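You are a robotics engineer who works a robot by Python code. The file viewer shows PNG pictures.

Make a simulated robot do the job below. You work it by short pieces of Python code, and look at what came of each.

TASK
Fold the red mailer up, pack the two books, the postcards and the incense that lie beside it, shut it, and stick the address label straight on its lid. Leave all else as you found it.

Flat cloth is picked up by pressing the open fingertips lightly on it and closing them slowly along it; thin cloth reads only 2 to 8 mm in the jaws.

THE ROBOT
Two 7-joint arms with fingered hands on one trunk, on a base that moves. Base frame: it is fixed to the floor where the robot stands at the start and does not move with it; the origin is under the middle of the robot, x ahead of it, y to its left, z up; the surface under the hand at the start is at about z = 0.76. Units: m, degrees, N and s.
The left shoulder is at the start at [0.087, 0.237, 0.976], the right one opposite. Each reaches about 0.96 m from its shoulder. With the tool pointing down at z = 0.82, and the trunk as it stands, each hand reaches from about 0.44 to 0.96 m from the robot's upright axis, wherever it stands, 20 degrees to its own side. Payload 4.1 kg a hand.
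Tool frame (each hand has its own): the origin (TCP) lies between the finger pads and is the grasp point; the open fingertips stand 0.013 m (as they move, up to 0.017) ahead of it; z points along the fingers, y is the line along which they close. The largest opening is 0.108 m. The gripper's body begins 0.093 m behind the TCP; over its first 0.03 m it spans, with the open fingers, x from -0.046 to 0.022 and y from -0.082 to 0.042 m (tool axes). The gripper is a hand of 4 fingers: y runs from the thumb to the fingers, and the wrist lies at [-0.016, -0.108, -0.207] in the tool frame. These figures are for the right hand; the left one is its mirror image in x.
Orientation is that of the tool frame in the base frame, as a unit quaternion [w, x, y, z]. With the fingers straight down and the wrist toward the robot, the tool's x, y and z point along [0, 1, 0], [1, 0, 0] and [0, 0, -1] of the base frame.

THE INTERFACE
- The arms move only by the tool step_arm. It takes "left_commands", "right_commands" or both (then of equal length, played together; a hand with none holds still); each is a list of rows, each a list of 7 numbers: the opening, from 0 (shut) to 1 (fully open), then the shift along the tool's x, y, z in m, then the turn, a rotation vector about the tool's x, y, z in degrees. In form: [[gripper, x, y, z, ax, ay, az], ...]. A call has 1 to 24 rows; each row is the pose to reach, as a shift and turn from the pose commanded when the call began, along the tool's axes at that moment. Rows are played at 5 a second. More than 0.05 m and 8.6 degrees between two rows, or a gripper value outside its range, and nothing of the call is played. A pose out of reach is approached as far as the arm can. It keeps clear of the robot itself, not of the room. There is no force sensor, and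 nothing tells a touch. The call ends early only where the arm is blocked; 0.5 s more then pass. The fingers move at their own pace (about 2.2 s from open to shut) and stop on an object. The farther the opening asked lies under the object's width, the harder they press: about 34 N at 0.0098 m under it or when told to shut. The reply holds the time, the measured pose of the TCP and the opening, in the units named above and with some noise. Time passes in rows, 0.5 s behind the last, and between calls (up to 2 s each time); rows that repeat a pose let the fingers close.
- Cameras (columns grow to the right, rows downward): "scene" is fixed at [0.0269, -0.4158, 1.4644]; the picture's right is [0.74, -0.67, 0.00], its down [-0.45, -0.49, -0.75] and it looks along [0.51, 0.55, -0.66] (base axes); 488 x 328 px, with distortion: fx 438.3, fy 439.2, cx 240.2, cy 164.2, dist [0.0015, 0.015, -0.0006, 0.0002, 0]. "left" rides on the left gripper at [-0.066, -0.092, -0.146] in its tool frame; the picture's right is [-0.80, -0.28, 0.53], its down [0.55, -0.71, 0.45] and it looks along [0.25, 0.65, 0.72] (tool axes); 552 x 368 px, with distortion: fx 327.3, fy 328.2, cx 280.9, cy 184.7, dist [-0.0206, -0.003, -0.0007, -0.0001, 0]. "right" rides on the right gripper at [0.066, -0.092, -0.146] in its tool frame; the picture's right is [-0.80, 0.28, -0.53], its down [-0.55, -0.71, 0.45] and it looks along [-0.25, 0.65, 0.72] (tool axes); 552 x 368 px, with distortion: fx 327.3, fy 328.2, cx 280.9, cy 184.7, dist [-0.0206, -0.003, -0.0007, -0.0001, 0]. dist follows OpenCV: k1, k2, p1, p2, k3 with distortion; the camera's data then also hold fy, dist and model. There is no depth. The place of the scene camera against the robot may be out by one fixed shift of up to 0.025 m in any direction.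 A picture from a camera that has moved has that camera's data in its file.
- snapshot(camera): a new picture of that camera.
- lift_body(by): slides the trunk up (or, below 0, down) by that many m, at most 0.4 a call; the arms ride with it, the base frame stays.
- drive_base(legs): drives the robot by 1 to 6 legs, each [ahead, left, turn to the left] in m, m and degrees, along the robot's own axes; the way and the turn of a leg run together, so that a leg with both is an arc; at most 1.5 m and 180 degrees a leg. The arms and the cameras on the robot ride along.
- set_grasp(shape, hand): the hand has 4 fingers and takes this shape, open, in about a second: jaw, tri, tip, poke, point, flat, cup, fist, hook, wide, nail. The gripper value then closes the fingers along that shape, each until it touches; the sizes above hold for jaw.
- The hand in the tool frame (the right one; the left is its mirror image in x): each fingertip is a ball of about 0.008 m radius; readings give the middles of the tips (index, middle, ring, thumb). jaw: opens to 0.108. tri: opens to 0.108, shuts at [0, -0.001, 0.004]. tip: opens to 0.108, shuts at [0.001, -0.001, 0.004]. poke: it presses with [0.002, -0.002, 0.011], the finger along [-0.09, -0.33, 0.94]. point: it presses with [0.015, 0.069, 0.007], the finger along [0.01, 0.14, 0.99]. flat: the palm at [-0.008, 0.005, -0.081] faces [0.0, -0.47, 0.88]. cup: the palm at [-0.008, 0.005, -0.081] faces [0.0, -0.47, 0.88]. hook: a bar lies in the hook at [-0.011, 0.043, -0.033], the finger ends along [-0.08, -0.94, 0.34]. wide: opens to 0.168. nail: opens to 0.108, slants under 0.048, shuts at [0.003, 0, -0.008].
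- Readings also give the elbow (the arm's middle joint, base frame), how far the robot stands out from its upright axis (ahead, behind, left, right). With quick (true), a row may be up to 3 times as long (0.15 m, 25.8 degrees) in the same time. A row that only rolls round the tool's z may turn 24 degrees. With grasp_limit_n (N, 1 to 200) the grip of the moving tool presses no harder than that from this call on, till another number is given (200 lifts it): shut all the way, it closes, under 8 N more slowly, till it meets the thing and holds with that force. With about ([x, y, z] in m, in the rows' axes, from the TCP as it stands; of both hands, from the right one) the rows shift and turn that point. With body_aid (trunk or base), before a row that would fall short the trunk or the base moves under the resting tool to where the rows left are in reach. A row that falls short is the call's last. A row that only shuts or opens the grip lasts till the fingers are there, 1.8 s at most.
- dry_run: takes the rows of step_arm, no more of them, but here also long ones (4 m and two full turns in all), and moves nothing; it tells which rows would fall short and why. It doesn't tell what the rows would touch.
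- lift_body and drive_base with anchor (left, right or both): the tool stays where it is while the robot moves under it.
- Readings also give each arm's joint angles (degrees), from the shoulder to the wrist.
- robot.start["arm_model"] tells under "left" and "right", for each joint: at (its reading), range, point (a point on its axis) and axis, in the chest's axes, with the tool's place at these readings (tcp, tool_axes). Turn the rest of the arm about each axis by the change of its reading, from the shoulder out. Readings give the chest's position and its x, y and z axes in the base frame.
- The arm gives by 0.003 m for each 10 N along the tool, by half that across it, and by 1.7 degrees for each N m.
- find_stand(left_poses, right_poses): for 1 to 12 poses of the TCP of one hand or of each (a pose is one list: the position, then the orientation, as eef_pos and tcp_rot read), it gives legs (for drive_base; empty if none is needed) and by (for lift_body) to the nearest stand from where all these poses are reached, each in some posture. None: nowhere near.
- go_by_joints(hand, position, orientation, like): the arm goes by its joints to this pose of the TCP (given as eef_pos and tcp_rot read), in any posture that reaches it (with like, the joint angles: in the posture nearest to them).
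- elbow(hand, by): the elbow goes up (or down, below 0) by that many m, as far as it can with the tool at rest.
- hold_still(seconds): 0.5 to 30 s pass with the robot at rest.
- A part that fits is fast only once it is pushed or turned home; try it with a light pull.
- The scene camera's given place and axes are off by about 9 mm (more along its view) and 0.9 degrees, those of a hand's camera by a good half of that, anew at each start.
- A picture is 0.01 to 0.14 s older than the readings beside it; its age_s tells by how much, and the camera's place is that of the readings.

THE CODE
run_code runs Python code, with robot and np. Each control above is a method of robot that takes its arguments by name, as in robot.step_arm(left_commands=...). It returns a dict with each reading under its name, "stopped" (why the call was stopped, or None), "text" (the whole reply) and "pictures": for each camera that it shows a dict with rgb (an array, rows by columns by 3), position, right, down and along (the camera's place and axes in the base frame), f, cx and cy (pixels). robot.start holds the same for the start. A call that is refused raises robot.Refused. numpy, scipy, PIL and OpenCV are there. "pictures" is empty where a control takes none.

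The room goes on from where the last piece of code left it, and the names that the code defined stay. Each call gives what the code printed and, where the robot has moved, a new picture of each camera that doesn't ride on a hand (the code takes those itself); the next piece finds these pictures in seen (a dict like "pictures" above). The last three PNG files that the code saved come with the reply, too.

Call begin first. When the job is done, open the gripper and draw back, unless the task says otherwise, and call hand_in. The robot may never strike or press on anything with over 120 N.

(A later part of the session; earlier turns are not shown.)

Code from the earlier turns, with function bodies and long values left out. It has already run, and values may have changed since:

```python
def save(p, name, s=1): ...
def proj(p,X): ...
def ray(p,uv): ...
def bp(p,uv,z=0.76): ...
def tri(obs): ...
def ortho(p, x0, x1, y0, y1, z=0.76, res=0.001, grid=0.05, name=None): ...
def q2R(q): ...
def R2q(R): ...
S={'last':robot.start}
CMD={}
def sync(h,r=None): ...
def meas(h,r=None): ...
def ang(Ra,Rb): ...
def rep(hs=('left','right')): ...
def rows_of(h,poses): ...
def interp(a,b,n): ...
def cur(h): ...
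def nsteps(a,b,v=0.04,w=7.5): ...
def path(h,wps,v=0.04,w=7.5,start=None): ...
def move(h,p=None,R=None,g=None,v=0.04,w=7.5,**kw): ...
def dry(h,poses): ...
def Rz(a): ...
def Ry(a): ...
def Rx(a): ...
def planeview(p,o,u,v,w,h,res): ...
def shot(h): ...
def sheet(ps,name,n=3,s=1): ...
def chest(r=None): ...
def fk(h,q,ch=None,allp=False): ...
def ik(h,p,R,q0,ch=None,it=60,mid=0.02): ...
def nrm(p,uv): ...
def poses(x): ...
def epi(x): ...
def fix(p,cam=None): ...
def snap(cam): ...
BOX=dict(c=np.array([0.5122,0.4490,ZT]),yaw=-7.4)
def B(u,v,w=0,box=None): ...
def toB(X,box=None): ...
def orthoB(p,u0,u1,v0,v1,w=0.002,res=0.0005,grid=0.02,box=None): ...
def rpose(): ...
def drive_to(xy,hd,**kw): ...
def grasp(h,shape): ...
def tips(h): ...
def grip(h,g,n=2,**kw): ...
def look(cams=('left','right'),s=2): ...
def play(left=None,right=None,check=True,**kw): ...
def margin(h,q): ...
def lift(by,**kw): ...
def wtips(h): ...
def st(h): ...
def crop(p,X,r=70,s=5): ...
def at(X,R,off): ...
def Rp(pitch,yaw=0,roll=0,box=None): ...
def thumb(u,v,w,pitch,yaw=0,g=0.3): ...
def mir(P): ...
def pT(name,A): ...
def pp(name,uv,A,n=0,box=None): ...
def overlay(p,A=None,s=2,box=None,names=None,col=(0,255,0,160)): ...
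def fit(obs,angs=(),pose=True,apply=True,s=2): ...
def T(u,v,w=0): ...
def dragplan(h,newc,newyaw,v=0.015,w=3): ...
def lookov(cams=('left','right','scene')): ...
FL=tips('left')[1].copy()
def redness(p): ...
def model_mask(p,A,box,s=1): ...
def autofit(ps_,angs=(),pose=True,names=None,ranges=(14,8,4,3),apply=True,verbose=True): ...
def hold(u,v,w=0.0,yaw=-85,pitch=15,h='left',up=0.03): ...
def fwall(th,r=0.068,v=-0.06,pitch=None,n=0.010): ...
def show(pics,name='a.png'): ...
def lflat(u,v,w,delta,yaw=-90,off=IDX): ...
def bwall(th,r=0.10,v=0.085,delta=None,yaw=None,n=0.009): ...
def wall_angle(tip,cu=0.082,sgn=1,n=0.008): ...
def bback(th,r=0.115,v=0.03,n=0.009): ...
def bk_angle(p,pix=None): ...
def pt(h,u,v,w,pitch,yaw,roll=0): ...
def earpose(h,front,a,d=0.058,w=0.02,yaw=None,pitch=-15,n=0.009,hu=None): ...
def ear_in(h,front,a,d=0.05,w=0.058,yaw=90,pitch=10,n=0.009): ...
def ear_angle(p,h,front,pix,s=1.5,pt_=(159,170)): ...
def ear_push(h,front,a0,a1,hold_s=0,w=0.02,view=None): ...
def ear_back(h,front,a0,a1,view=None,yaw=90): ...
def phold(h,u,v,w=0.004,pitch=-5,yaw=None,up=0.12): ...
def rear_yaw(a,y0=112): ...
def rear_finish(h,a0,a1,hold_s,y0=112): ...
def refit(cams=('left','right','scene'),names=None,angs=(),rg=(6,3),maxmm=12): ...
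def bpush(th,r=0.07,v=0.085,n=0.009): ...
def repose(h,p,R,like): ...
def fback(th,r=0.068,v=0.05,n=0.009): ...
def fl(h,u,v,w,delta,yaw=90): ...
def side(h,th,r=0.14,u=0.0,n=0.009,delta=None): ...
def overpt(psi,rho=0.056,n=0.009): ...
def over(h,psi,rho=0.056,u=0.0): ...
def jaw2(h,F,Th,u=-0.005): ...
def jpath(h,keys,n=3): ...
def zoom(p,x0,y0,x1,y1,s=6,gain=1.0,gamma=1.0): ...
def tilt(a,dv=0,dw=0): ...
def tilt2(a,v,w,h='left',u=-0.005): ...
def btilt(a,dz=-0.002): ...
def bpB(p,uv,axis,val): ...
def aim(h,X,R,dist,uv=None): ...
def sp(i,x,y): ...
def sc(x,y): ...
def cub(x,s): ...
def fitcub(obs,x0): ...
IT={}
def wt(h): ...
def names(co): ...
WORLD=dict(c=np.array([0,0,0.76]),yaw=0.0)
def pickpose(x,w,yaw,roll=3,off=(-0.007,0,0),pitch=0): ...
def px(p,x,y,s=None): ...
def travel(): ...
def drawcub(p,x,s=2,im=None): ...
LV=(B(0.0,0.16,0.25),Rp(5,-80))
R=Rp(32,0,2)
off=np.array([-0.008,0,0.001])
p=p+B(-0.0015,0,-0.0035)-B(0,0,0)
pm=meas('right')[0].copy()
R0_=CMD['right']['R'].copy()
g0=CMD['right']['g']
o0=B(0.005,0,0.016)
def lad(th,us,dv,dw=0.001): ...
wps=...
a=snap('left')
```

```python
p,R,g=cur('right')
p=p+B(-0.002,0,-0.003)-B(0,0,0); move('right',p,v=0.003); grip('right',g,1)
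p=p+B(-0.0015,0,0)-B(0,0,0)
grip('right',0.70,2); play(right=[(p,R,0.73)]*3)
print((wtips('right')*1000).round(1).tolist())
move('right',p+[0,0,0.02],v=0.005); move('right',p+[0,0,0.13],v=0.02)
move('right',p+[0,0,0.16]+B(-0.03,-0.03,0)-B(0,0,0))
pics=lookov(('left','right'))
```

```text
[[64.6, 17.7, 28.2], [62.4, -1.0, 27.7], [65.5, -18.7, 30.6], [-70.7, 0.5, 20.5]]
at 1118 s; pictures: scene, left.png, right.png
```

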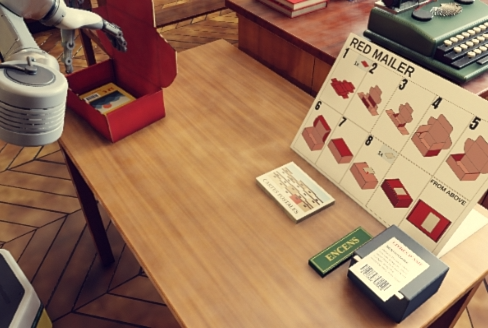

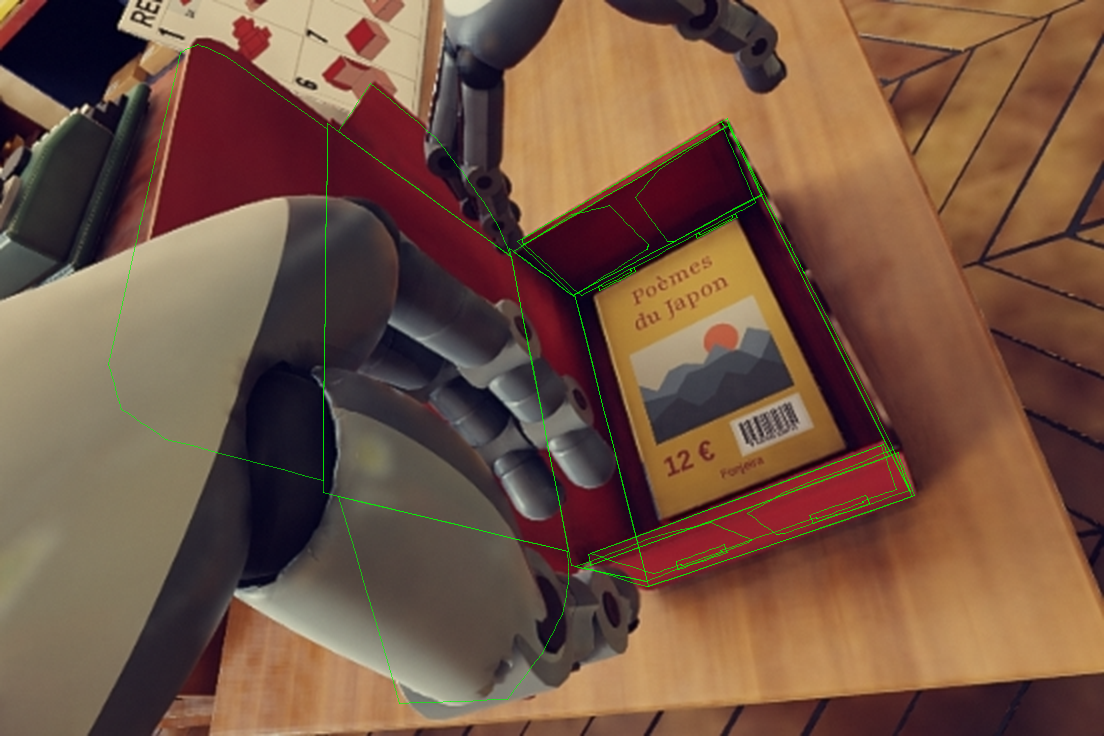

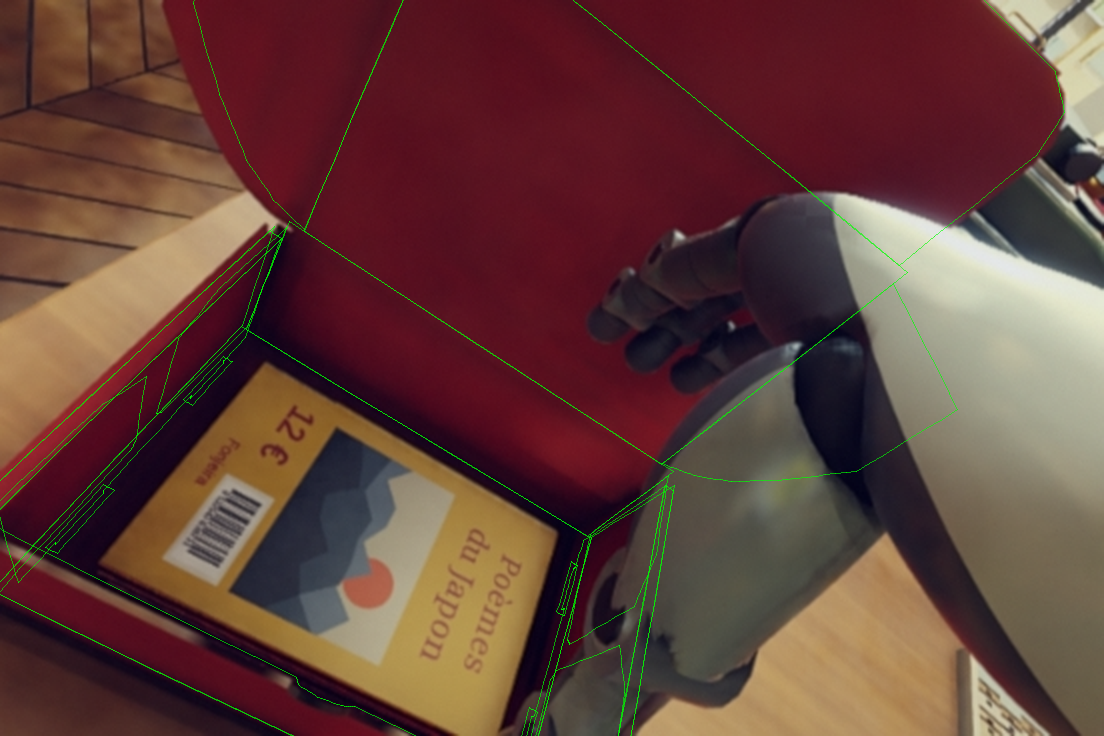

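```python
pl,pr=pics['left'],pics['right']
for o in [[px(pl,661,522),px(pr,266,362)],[px(pl,846,449),px(pr,101,568)],[px(pl,594,294),px(pr,560,534)]]:
    X,r=tri(o); print((toB(X)*1000).round(1),np.round(r,1))
x=IT['cards']; CB=dict(c=np.r_[x[:2],0.76],yaw=x[2])
for q in [sp(1,1200,135),sp(1,1216,480)]: print('card edge',(toB(bp(q[0],q[1],0.761),CB)*1000).round(1))
travel()
drive_to((-0.12,0.22),0)
p,R=pickpose(x,0.0065,x[2],pitch=-1.5,off=(-0.008,0.002,0))
move('right',p+[-0.02,0,0.13],R,0.70,grasp_limit_n=200); move('right',p+[0,0,0.04],R,0.70,v=0.02); grip('right',0.70,2)
print(S['last']['right_elbow'],S['last']['right_joint angles'],(toB(wt('right'),CB)*1000).round(1).tolist())
drawcub(snap('right'),x).save('a.png'); save(snap('left'),'b.png',2)
```

```text
[53.3 93.7 28.6] [0.1 0.1]
[-62.3  90.8  24.1] [1.  1.5]
[ 55.3 -88.2  29.4] [0.4 0.6]
card edge [[ 88.9 128.8   1. ]]
card edge [[  94.2 -157.5    1. ]]
base [-0.1201  0.2244  0.    ] None
[0.2253, -0.2413, 1.0318] [45.7, 47.4, -63.4, 101.1, 24.3, -69.3, 80.9] [[64.9, 17.6, 49.4], [65.5, -1.2, 47.9], [65.0, -18.3, 51.3], [-67.0, 0.4, 47.4]]
at 1127 s; pictures: scene, a.png, b.png
```

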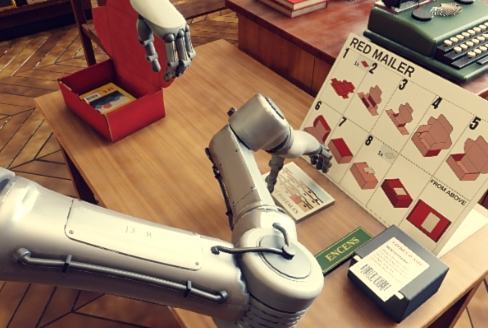

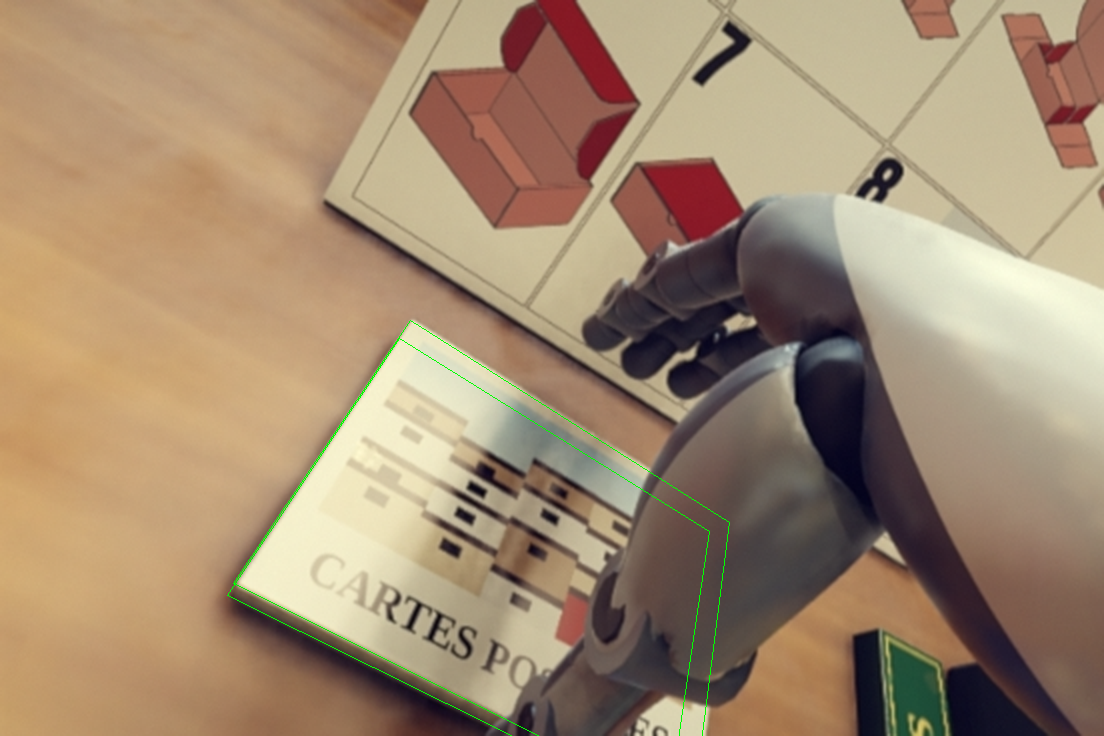

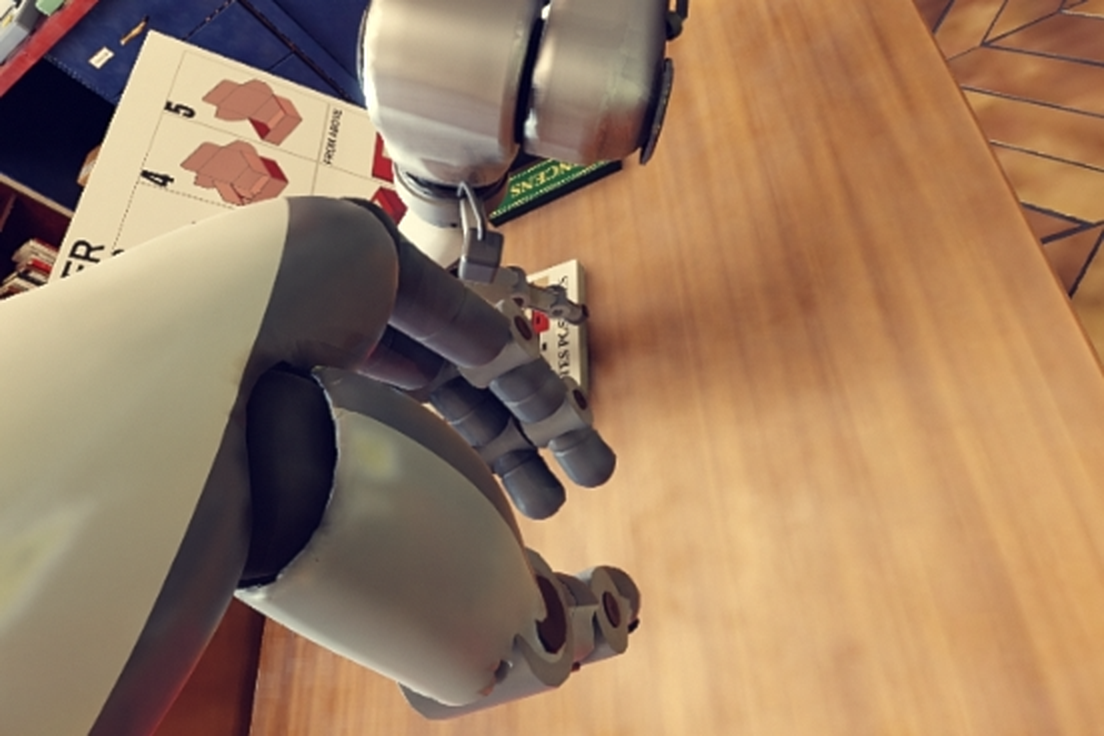

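```python
move('right',p+[0,0,0.002],R,v=0.01); grip('right',0.70,1)
print((toB(wt('right'),CB)*1000).round(1).tolist())
grip('right',0.5,4,grasp_limit_n=14)
print(S['last']['right_grip_width'],(toB(wt('right'),CB)*1000).round(1).tolist())
a=snap('right')
move('right',p+[0,0,0.02],R,v=0.006); grip('right',0.5,1)
b=snap('right'); print((tips('right')*1000).round(1).tolist())
S['last']=robot.hold_still(seconds=8)
c2=snap('right'); print((tips('right')*1000).round(1).tolist())
sheet([zoom(k,60,90,330,368,2) for k in (a,b,c2)],'a.png',3)
```

```text
[[64.0, 17.4, 11.4], [64.6, -1.5, 9.9], [64.1, -18.6, 13.3], [-67.9, 0.5, 9.6]]
0.1012 [[54.9, 18.5, 9.9], [55.5, 0.5, 7.9], [55.0, -17.3, 11.5], [-63.1, 1.6, 8.8]]
[[9.2, 55.2, 3.7], [-9.3, 56.4, 4.1], [-26.5, 55.4, 0.2], [-7.4, -62.4, 2.8]]
[[9.2, 55.2, 3.7], [-9.3, 56.4, 4.1], [-26.5, 55.4, 0.2], [-7.4, -62.4, 2.8]]
at 1140 s; pictures: scene, a.png
```

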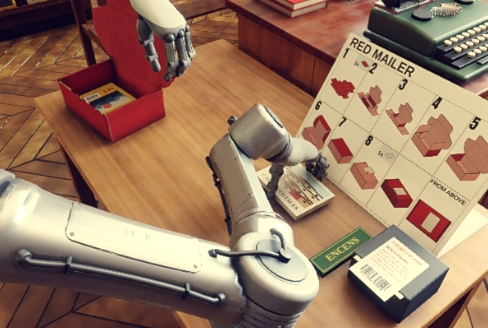

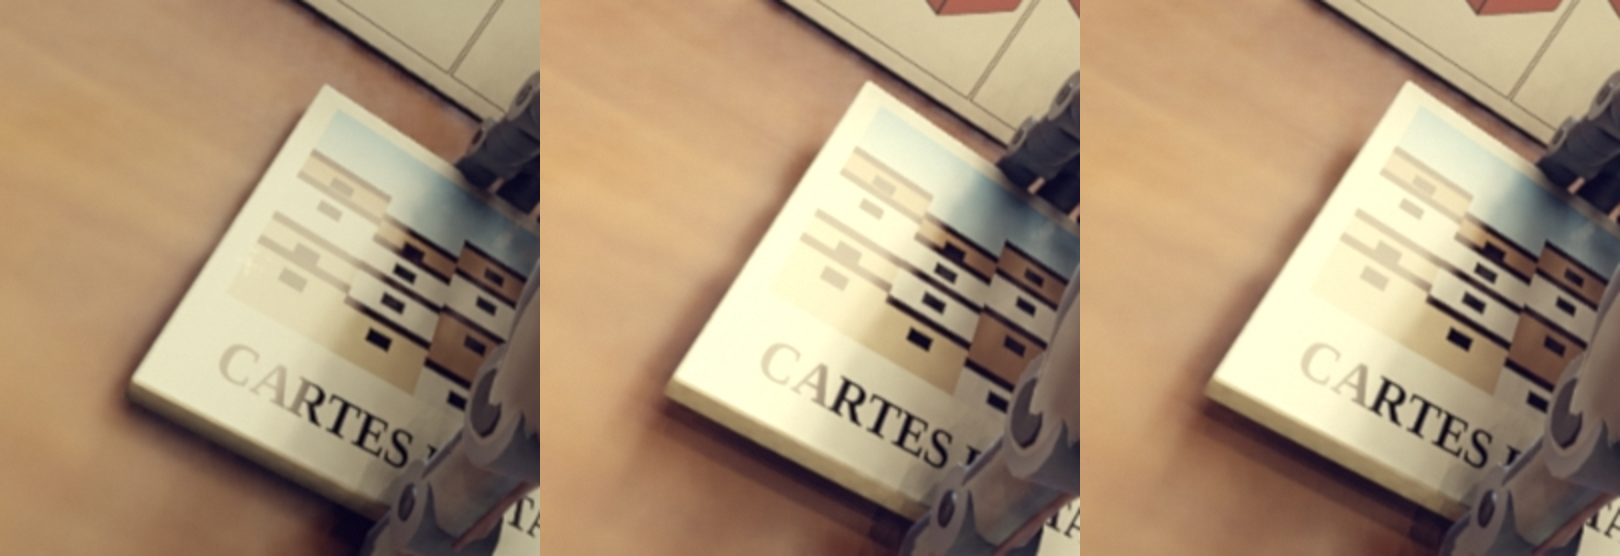

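```python
c0=cur('right')
move('right',c0[0]+[-0.02,0,0.04],v=0.015)
move('right',np.array([0.45,-0.02,0.89]),Rp(-1.5,0,3,WORLD),v=0.025,w=5)
drive_to((-0.19,0.70),0)
print((tips('right')*1000).round(1).tolist())
R=Rp(-1.5,0,3); tp=tips('right'); off=np.array([-0.008,(tp[:3,1].mean()+tp[3,1])/2,0]); print(off)
assert tp[:3,1].mean()-tp[3,1]>0.114
move('right',at(B(0.001,0,0.125),R,off),R,v=0.02)
move('right',at(B(0.001,0,0.05),R,off),R,v=0.015)
move('left',*LV)
print((wtips('right')*1000).round(1).tolist())
pics=lookov(('left','right'))
```

```text
base [-0.1888  0.6978  0.4   ] None
[[7.3, 54.8, 4.1], [-10.8, 55.7, 3.9], [-28.2, 56.2, 0.4], [-7.4, -62.4, 2.8]]
[-0.008  -0.0034  0.    ]
[[58.3, 16.4, 47.7], [59.6, -3.3, 47.0], [60.1, -20.8, 49.5], [-58.5, 0.0, 44.9]]
at 1152 s; pictures: scene, left.png, right.png
```

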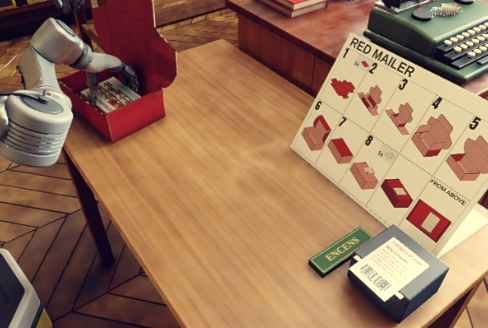

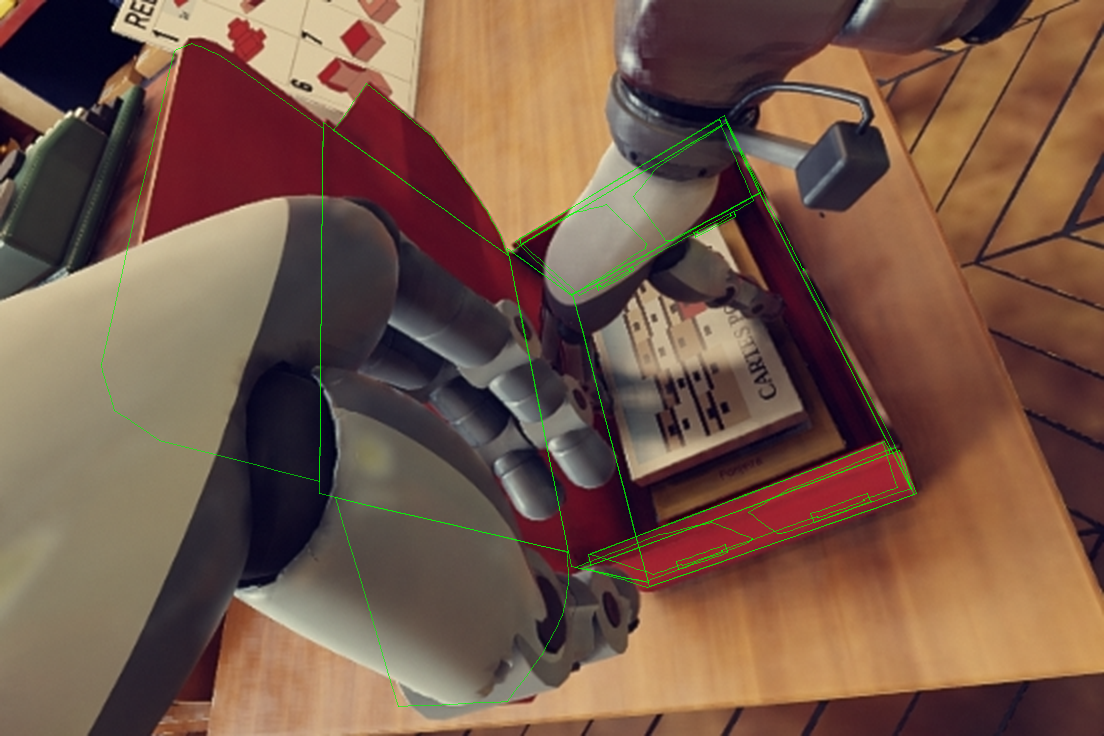

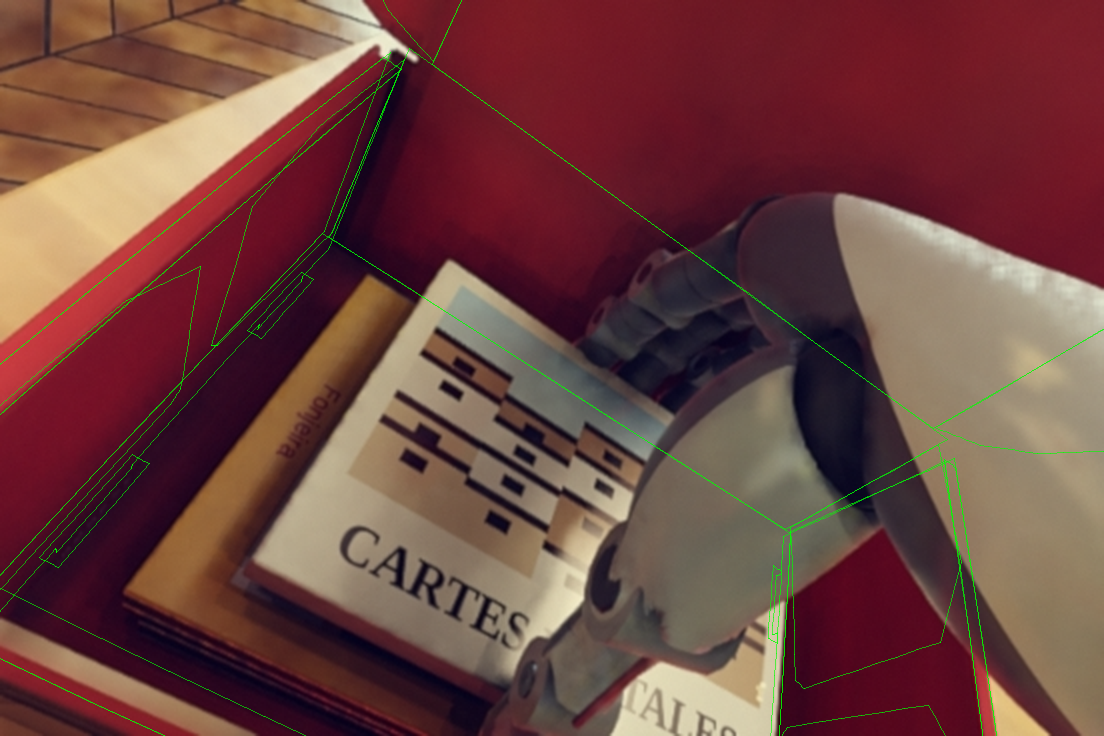

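```python
p=at(B(0.001,0,0.0365),R,off); move('right',p,R,v=0.005); grip('right',CMD['right']['g'],1)
print((wtips('right')*1000).round(1).tolist())
p=p+B(-0.003,0,0)-B(0,0,0)
grip('right',0.64,2); play(right=[(p,R,0.68)]*3)
print((wtips('right')*1000).round(1).tolist())
move('right',p+[0,0,0.02],v=0.006); move('right',p+[0,0,0.11],v=0.02)
move('right',p+[0,0,0.14]+B(-0.03,-0.03,0)-B(0,0,0))
pics=lookov(('left','right'))
# dispenser
for n,o in [('disp front-left top',[sp(3,1018,877),sp(2,370,742)]),('disp rear-left top',[sp(3,1157,762),sp(2,496,666),sc(1180,672)]),('disp rear-right top',[sp(3,1266,880),sc(1347,802)]),
  ('label rear-left',[sp(3,1155,797),sp(2,487,692),sc(1178,711)]),('label rear-right',[sp(3,1230,882),sc(1289,799)]),('label front-left',[sp(3,1020,896),sp(2,388,738),sc(1047,806)]),('label front-right',[sp(3,1115,1000),sc(1158,903)])]:
    X,r=tri(o); print(n,X.round(4),np.round(r,1))
```

```text
[[58.6, 17.5, 39.8], [59.9, -2.2, 39.1], [60.2, -18.9, 41.5], [-58.8, 0.7, 40.4]]
[[65.1, 15.2, 35.6], [65.6, -2.6, 34.5], [65.2, -19.5, 36.5], [-66.6, -1.2, 34.6]]
disp front-left top [ 0.4899 -0.2121  0.7697] [0.9 0.8]
disp rear-left top [ 0.5876 -0.2279  0.8425] [0.6 0.8 0.3]
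disp rear-right top [ 0.5767 -0.3425  0.8386] [0.4 0.3]
label rear-left [ 0.5665 -0.2422  0.8365] [2.1 1.8 0.2]
label rear-right [ 0.5507 -0.3204  0.8431] [0. 0.]
label front-left [ 0.4544 -0.23    0.8369] [2.  1.4 0.3]
label front-right [ 0.444  -0.306   0.8398] [0.9 0.5]
at 1159 s; pictures: scene, left.png, right.png
```

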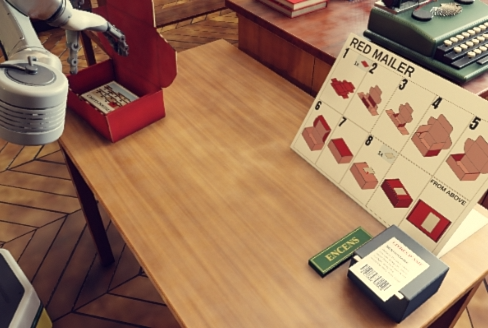

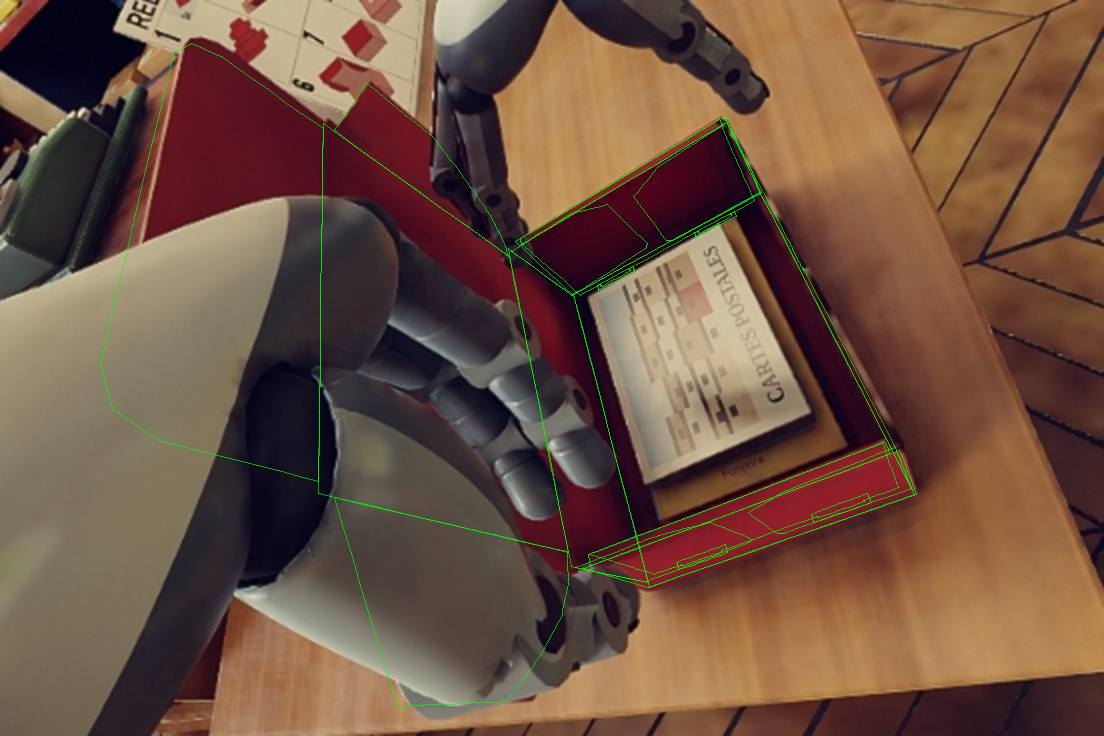

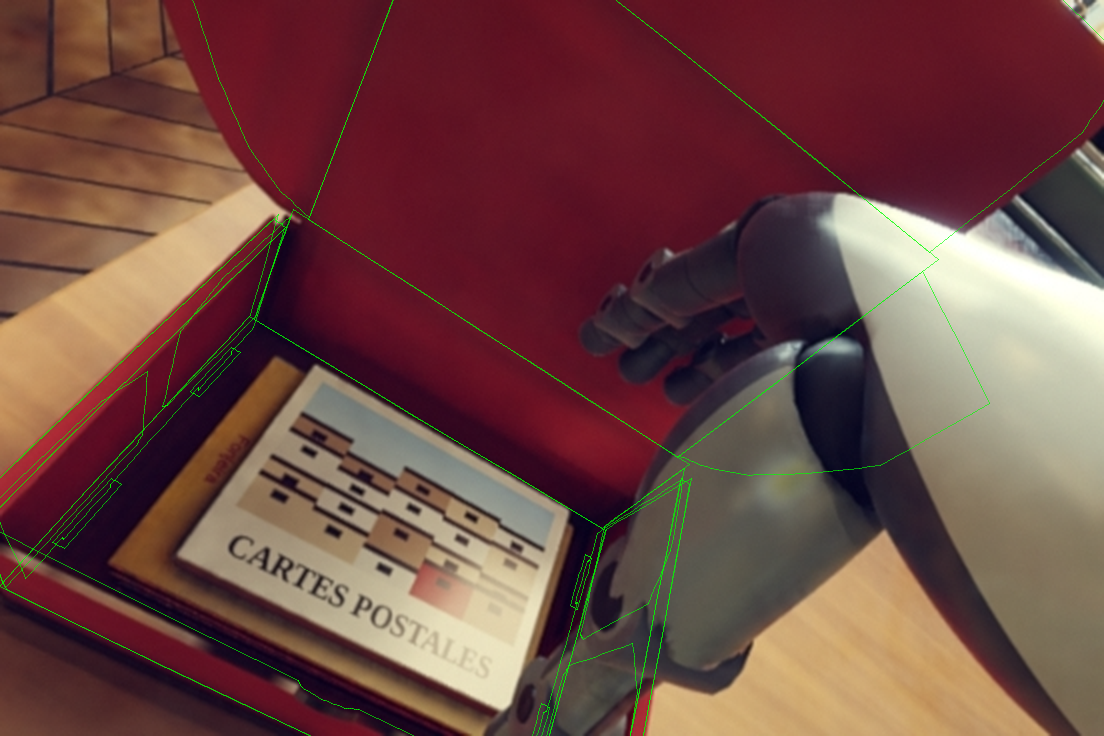

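```python
travel()
drive_to((-0.19,0.10),0)
x=IT['inc']; IB=dict(c=np.r_[x[:2],0.76],yaw=x[2])
def Bx(box,u,v,w): return box['c']+Rz(box['yaw'])@np.array([u,v,w])
grasp('right','flat'); FR_=FL*[-1,1,1]
R=Rp(18,8,0,IB)
move('right',at(Bx(IB,-0.045,0.0,0.13),R,FR_),R,1.0,grasp_limit_n=200); move('right',at(Bx(IB,-0.04,0.0,0.045),R,FR_),R,v=0.02); grip('right',1.0,2)
print((toB(wt('right'),IB)*1000).round(1).tolist())
drawcub(snap('right'),x).save('a.png'); save(snap('left'),'b.png',2)
```

```text
base [-0.1938  0.1046  0.1   ] None
[[-49.6, 25.0, 56.5], [-39.1, 2.1, 48.2], [-42.6, -21.5, 56.4], [-98.7, 19.6, 76.3]]
at 1169 s; pictures: scene, a.png, b.png
```

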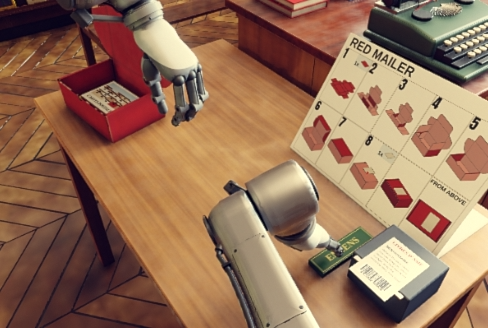

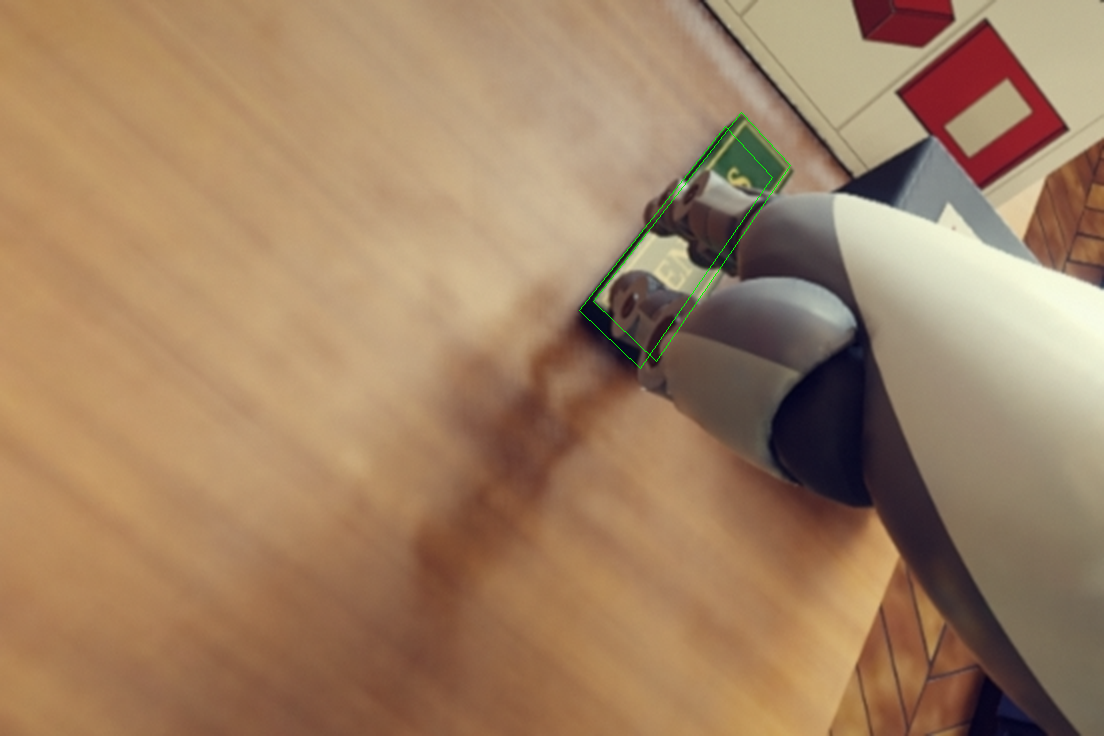

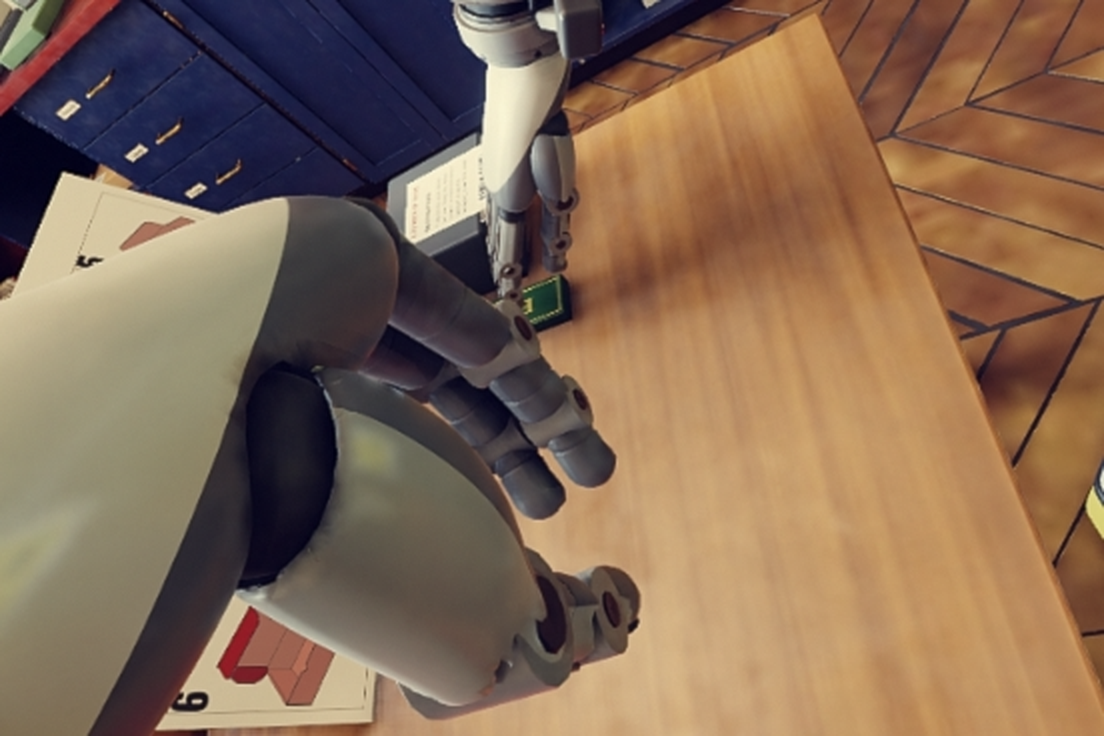

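```python
move('right',at(Bx(IB,-0.04,-0.001,0.015),R,FR_),R,v=0.008); grip('right',1.0,1)
print((toB(wt('right'),IB)*1000).round(1).tolist())
move('right',at(Bx(IB,-0.15,0.012,0.015),R,FR_),R,v=0.01); grip('right',1.0,1)
print((toB(wt('right'),IB)*1000).round(1).tolist())
move('right',at(Bx(IB,-0.15,0.012,0.04),R,FR_),R,v=0.01)
p,R2=aim('right',Bx(IB,-0.10,0.0,0.01),Rp(10,50,0,WORLD),0.28); print(p)
move('right',p,R2); grasp('right','jaw')
pics=look(('left','right','scene'))
```

```text
[[-49.2, 23.7, 29.2], [-38.0, 2.3, 21.6], [-42.2, -22.8, 29.2], [-98.5, 18.2, 48.6]]
[[-159.2, 36.6, 27.9], [-149.6, 15.1, 21.1], [-152.3, -9.8, 28.0], [-208.6, 31.2, 47.2]]
[ 0.4663 -0.2344  0.8651]
at 1178 s; pictures: scene, left.png, right.png, scene.png
```

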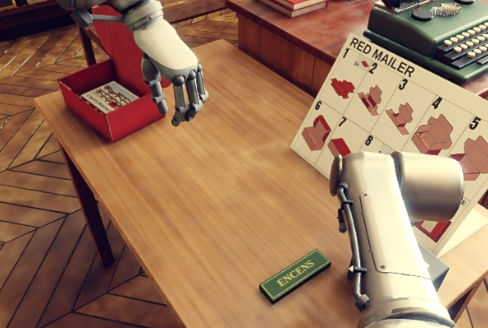

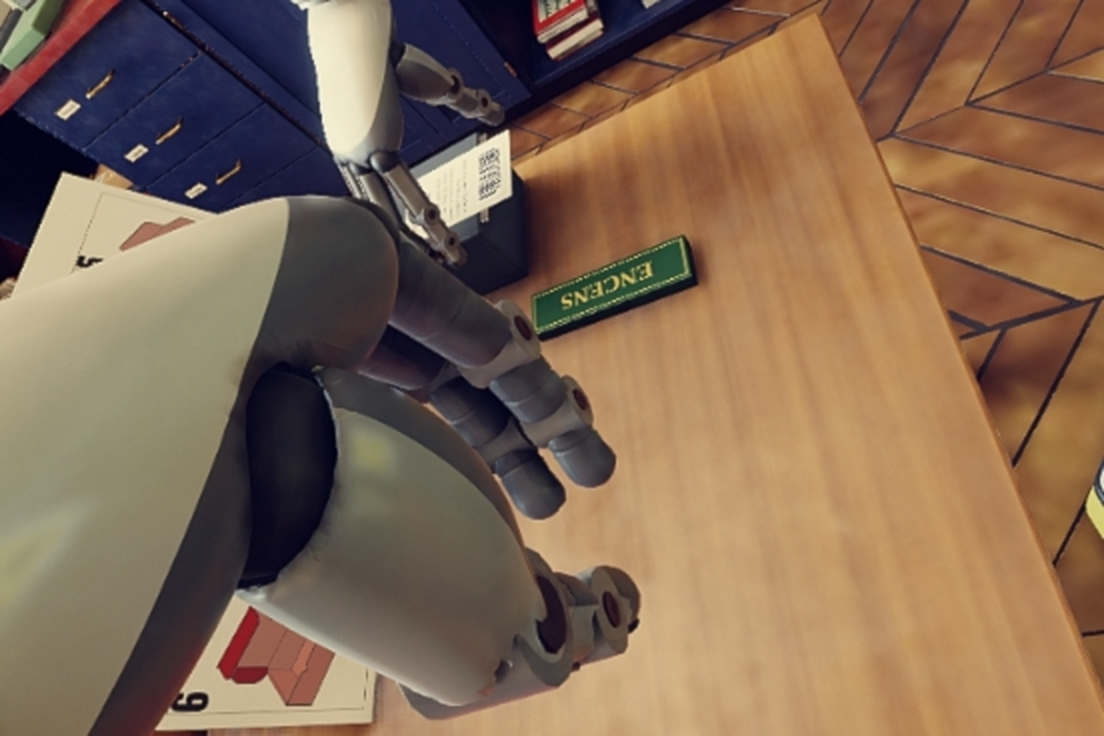

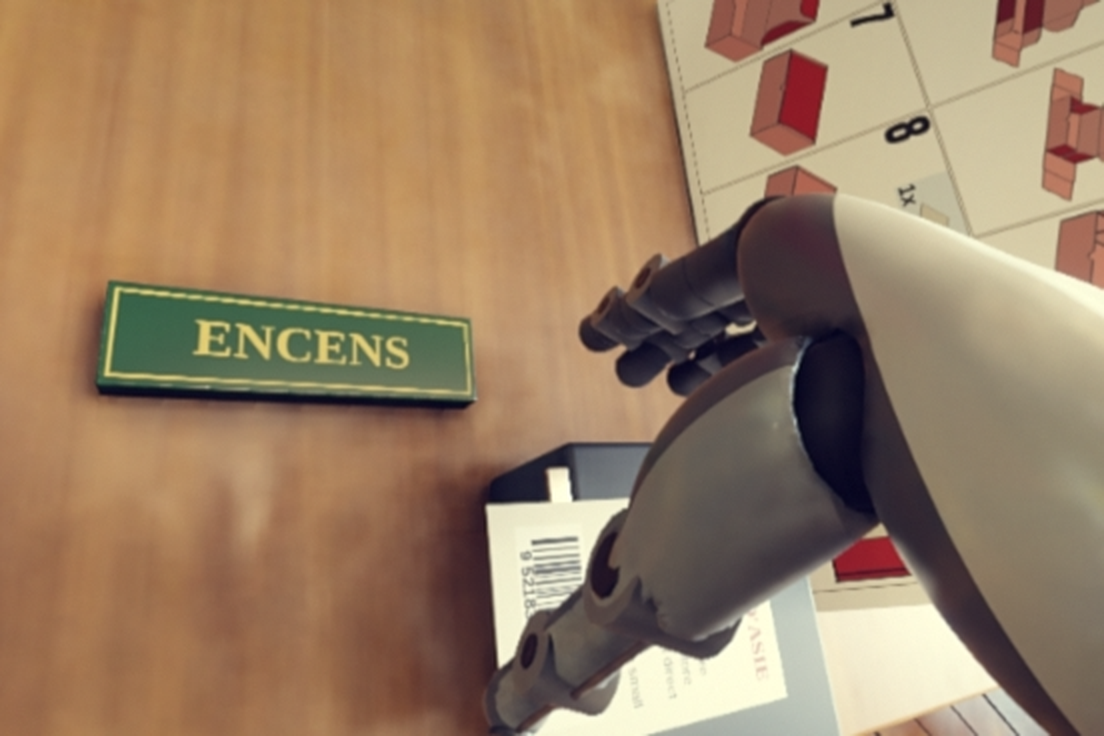

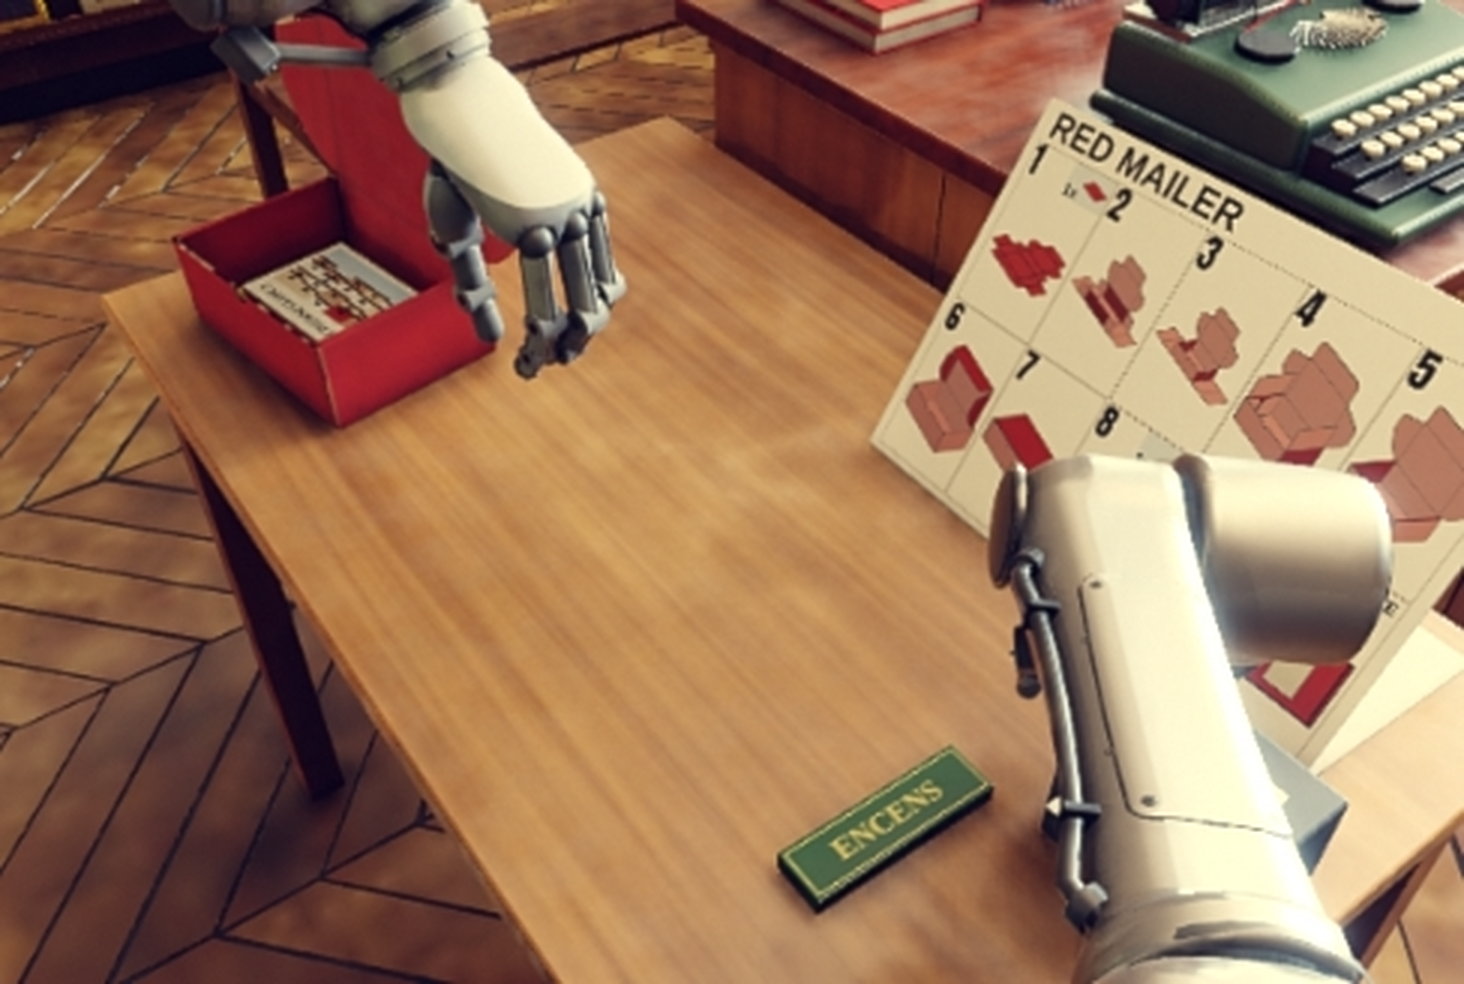

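```python
pl,pr,psn=pics['left'],pics['right'],pics['scene']; LBV=dict(pics)
IT['inc']=fitcub([((-1,1,1),px(pr,108,280)),((1,1,1),px(pr,472,319)),((1,-1,1),px(pr,477,399)),((-1,-1,1),px(pr,96,386)),((-1,1,1),px(psn,778,853)),((1,1,1),px(psn,951,744)),((1,-1,1),px(psn,993,785)),((-1,-1,1),px(psn,816,901)),((-1,-1,0),px(psn,818,913)),((1,-1,0),px(psn,993,797)),((-1,-1,1),px(pl,685,235)),((-1,1,1),px(pl,696,275)),((1,-1,1),px(pl,531,296))],[0.42,-0.15,-7,0.14,0.036,0.013])
c0=cur('right'); move('right',c0[0]+[0,0,0.05],v=0.02)
x=IT['inc']; IB=dict(c=np.r_[x[:2],0.76],yaw=x[2])
p,R=pickpose(x,0.0115,x[2]+90,roll=3,off=(-0.004,0,0))
move('right',p+[0,0,0.14],R,0.52); move('right',p+[0,0,0.03],R,v=0.02); grip('right',0.52,2)
print((toB(wt('right'),IB)*1000).round(1).tolist())
move('right',p,R,v=0.008); grip('right',0.52,1)
print((toB(wt('right'),IB)*1000).round(1).tolist())
grip('right',0.15,4,grasp_limit_n=10)
print(S['last']['right_grip_width'],(toB(wt('right'),IB)*1000).round(1).tolist())
a=snap('right')
move('right',p+[0,0,0.02],R,v=0.006); grip('right',0.15,1); b=snap('right')
S['last']=robot.hold_still(seconds=6); c2=snap('right'); print(S['last']['right_grip_width'],(tips('right')*1000).round(1).tolist())
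sheet([zoom(k,100,90,370,368,2) for k in (a,b,c2)],'right.png',3)
save(snap('left'),'left.png',2); save(snap('scene'),'scene.png',2)
```

```text
[  0.4211  -0.1501  -7.6403 140.5157  39.2015  13.297 ] [0.4 0.8 0.2 1.5 0.6 0.8 1.2 1.5 0.7 0.4 0.8 2.4 1. ]
[[-12.9, 37.0, 41.6], [6.2, 36.9, 40.6], [23.6, 36.5, 43.9], [-1.1, -34.8, 42.1]]
[[-12.7, 39.4, 10.0], [6.4, 39.4, 9.0], [23.8, 39.0, 12.3], [-0.9, -32.3, 10.5]]
0.0367 [[-11.6, 27.1, 9.7], [5.6, 28.1, 9.0], [23.4, 27.0, 12.2], [-1.8, -23.4, 10.8]]
0.0356 [[8.9, 25.1, 4.1], [-9.5, 25.2, 4.1], [-27.5, 25.1, -0.1], [-2.0, -26.3, 2.7]]
at 1195 s; pictures: scene, right.png, left.png, scene.png
```

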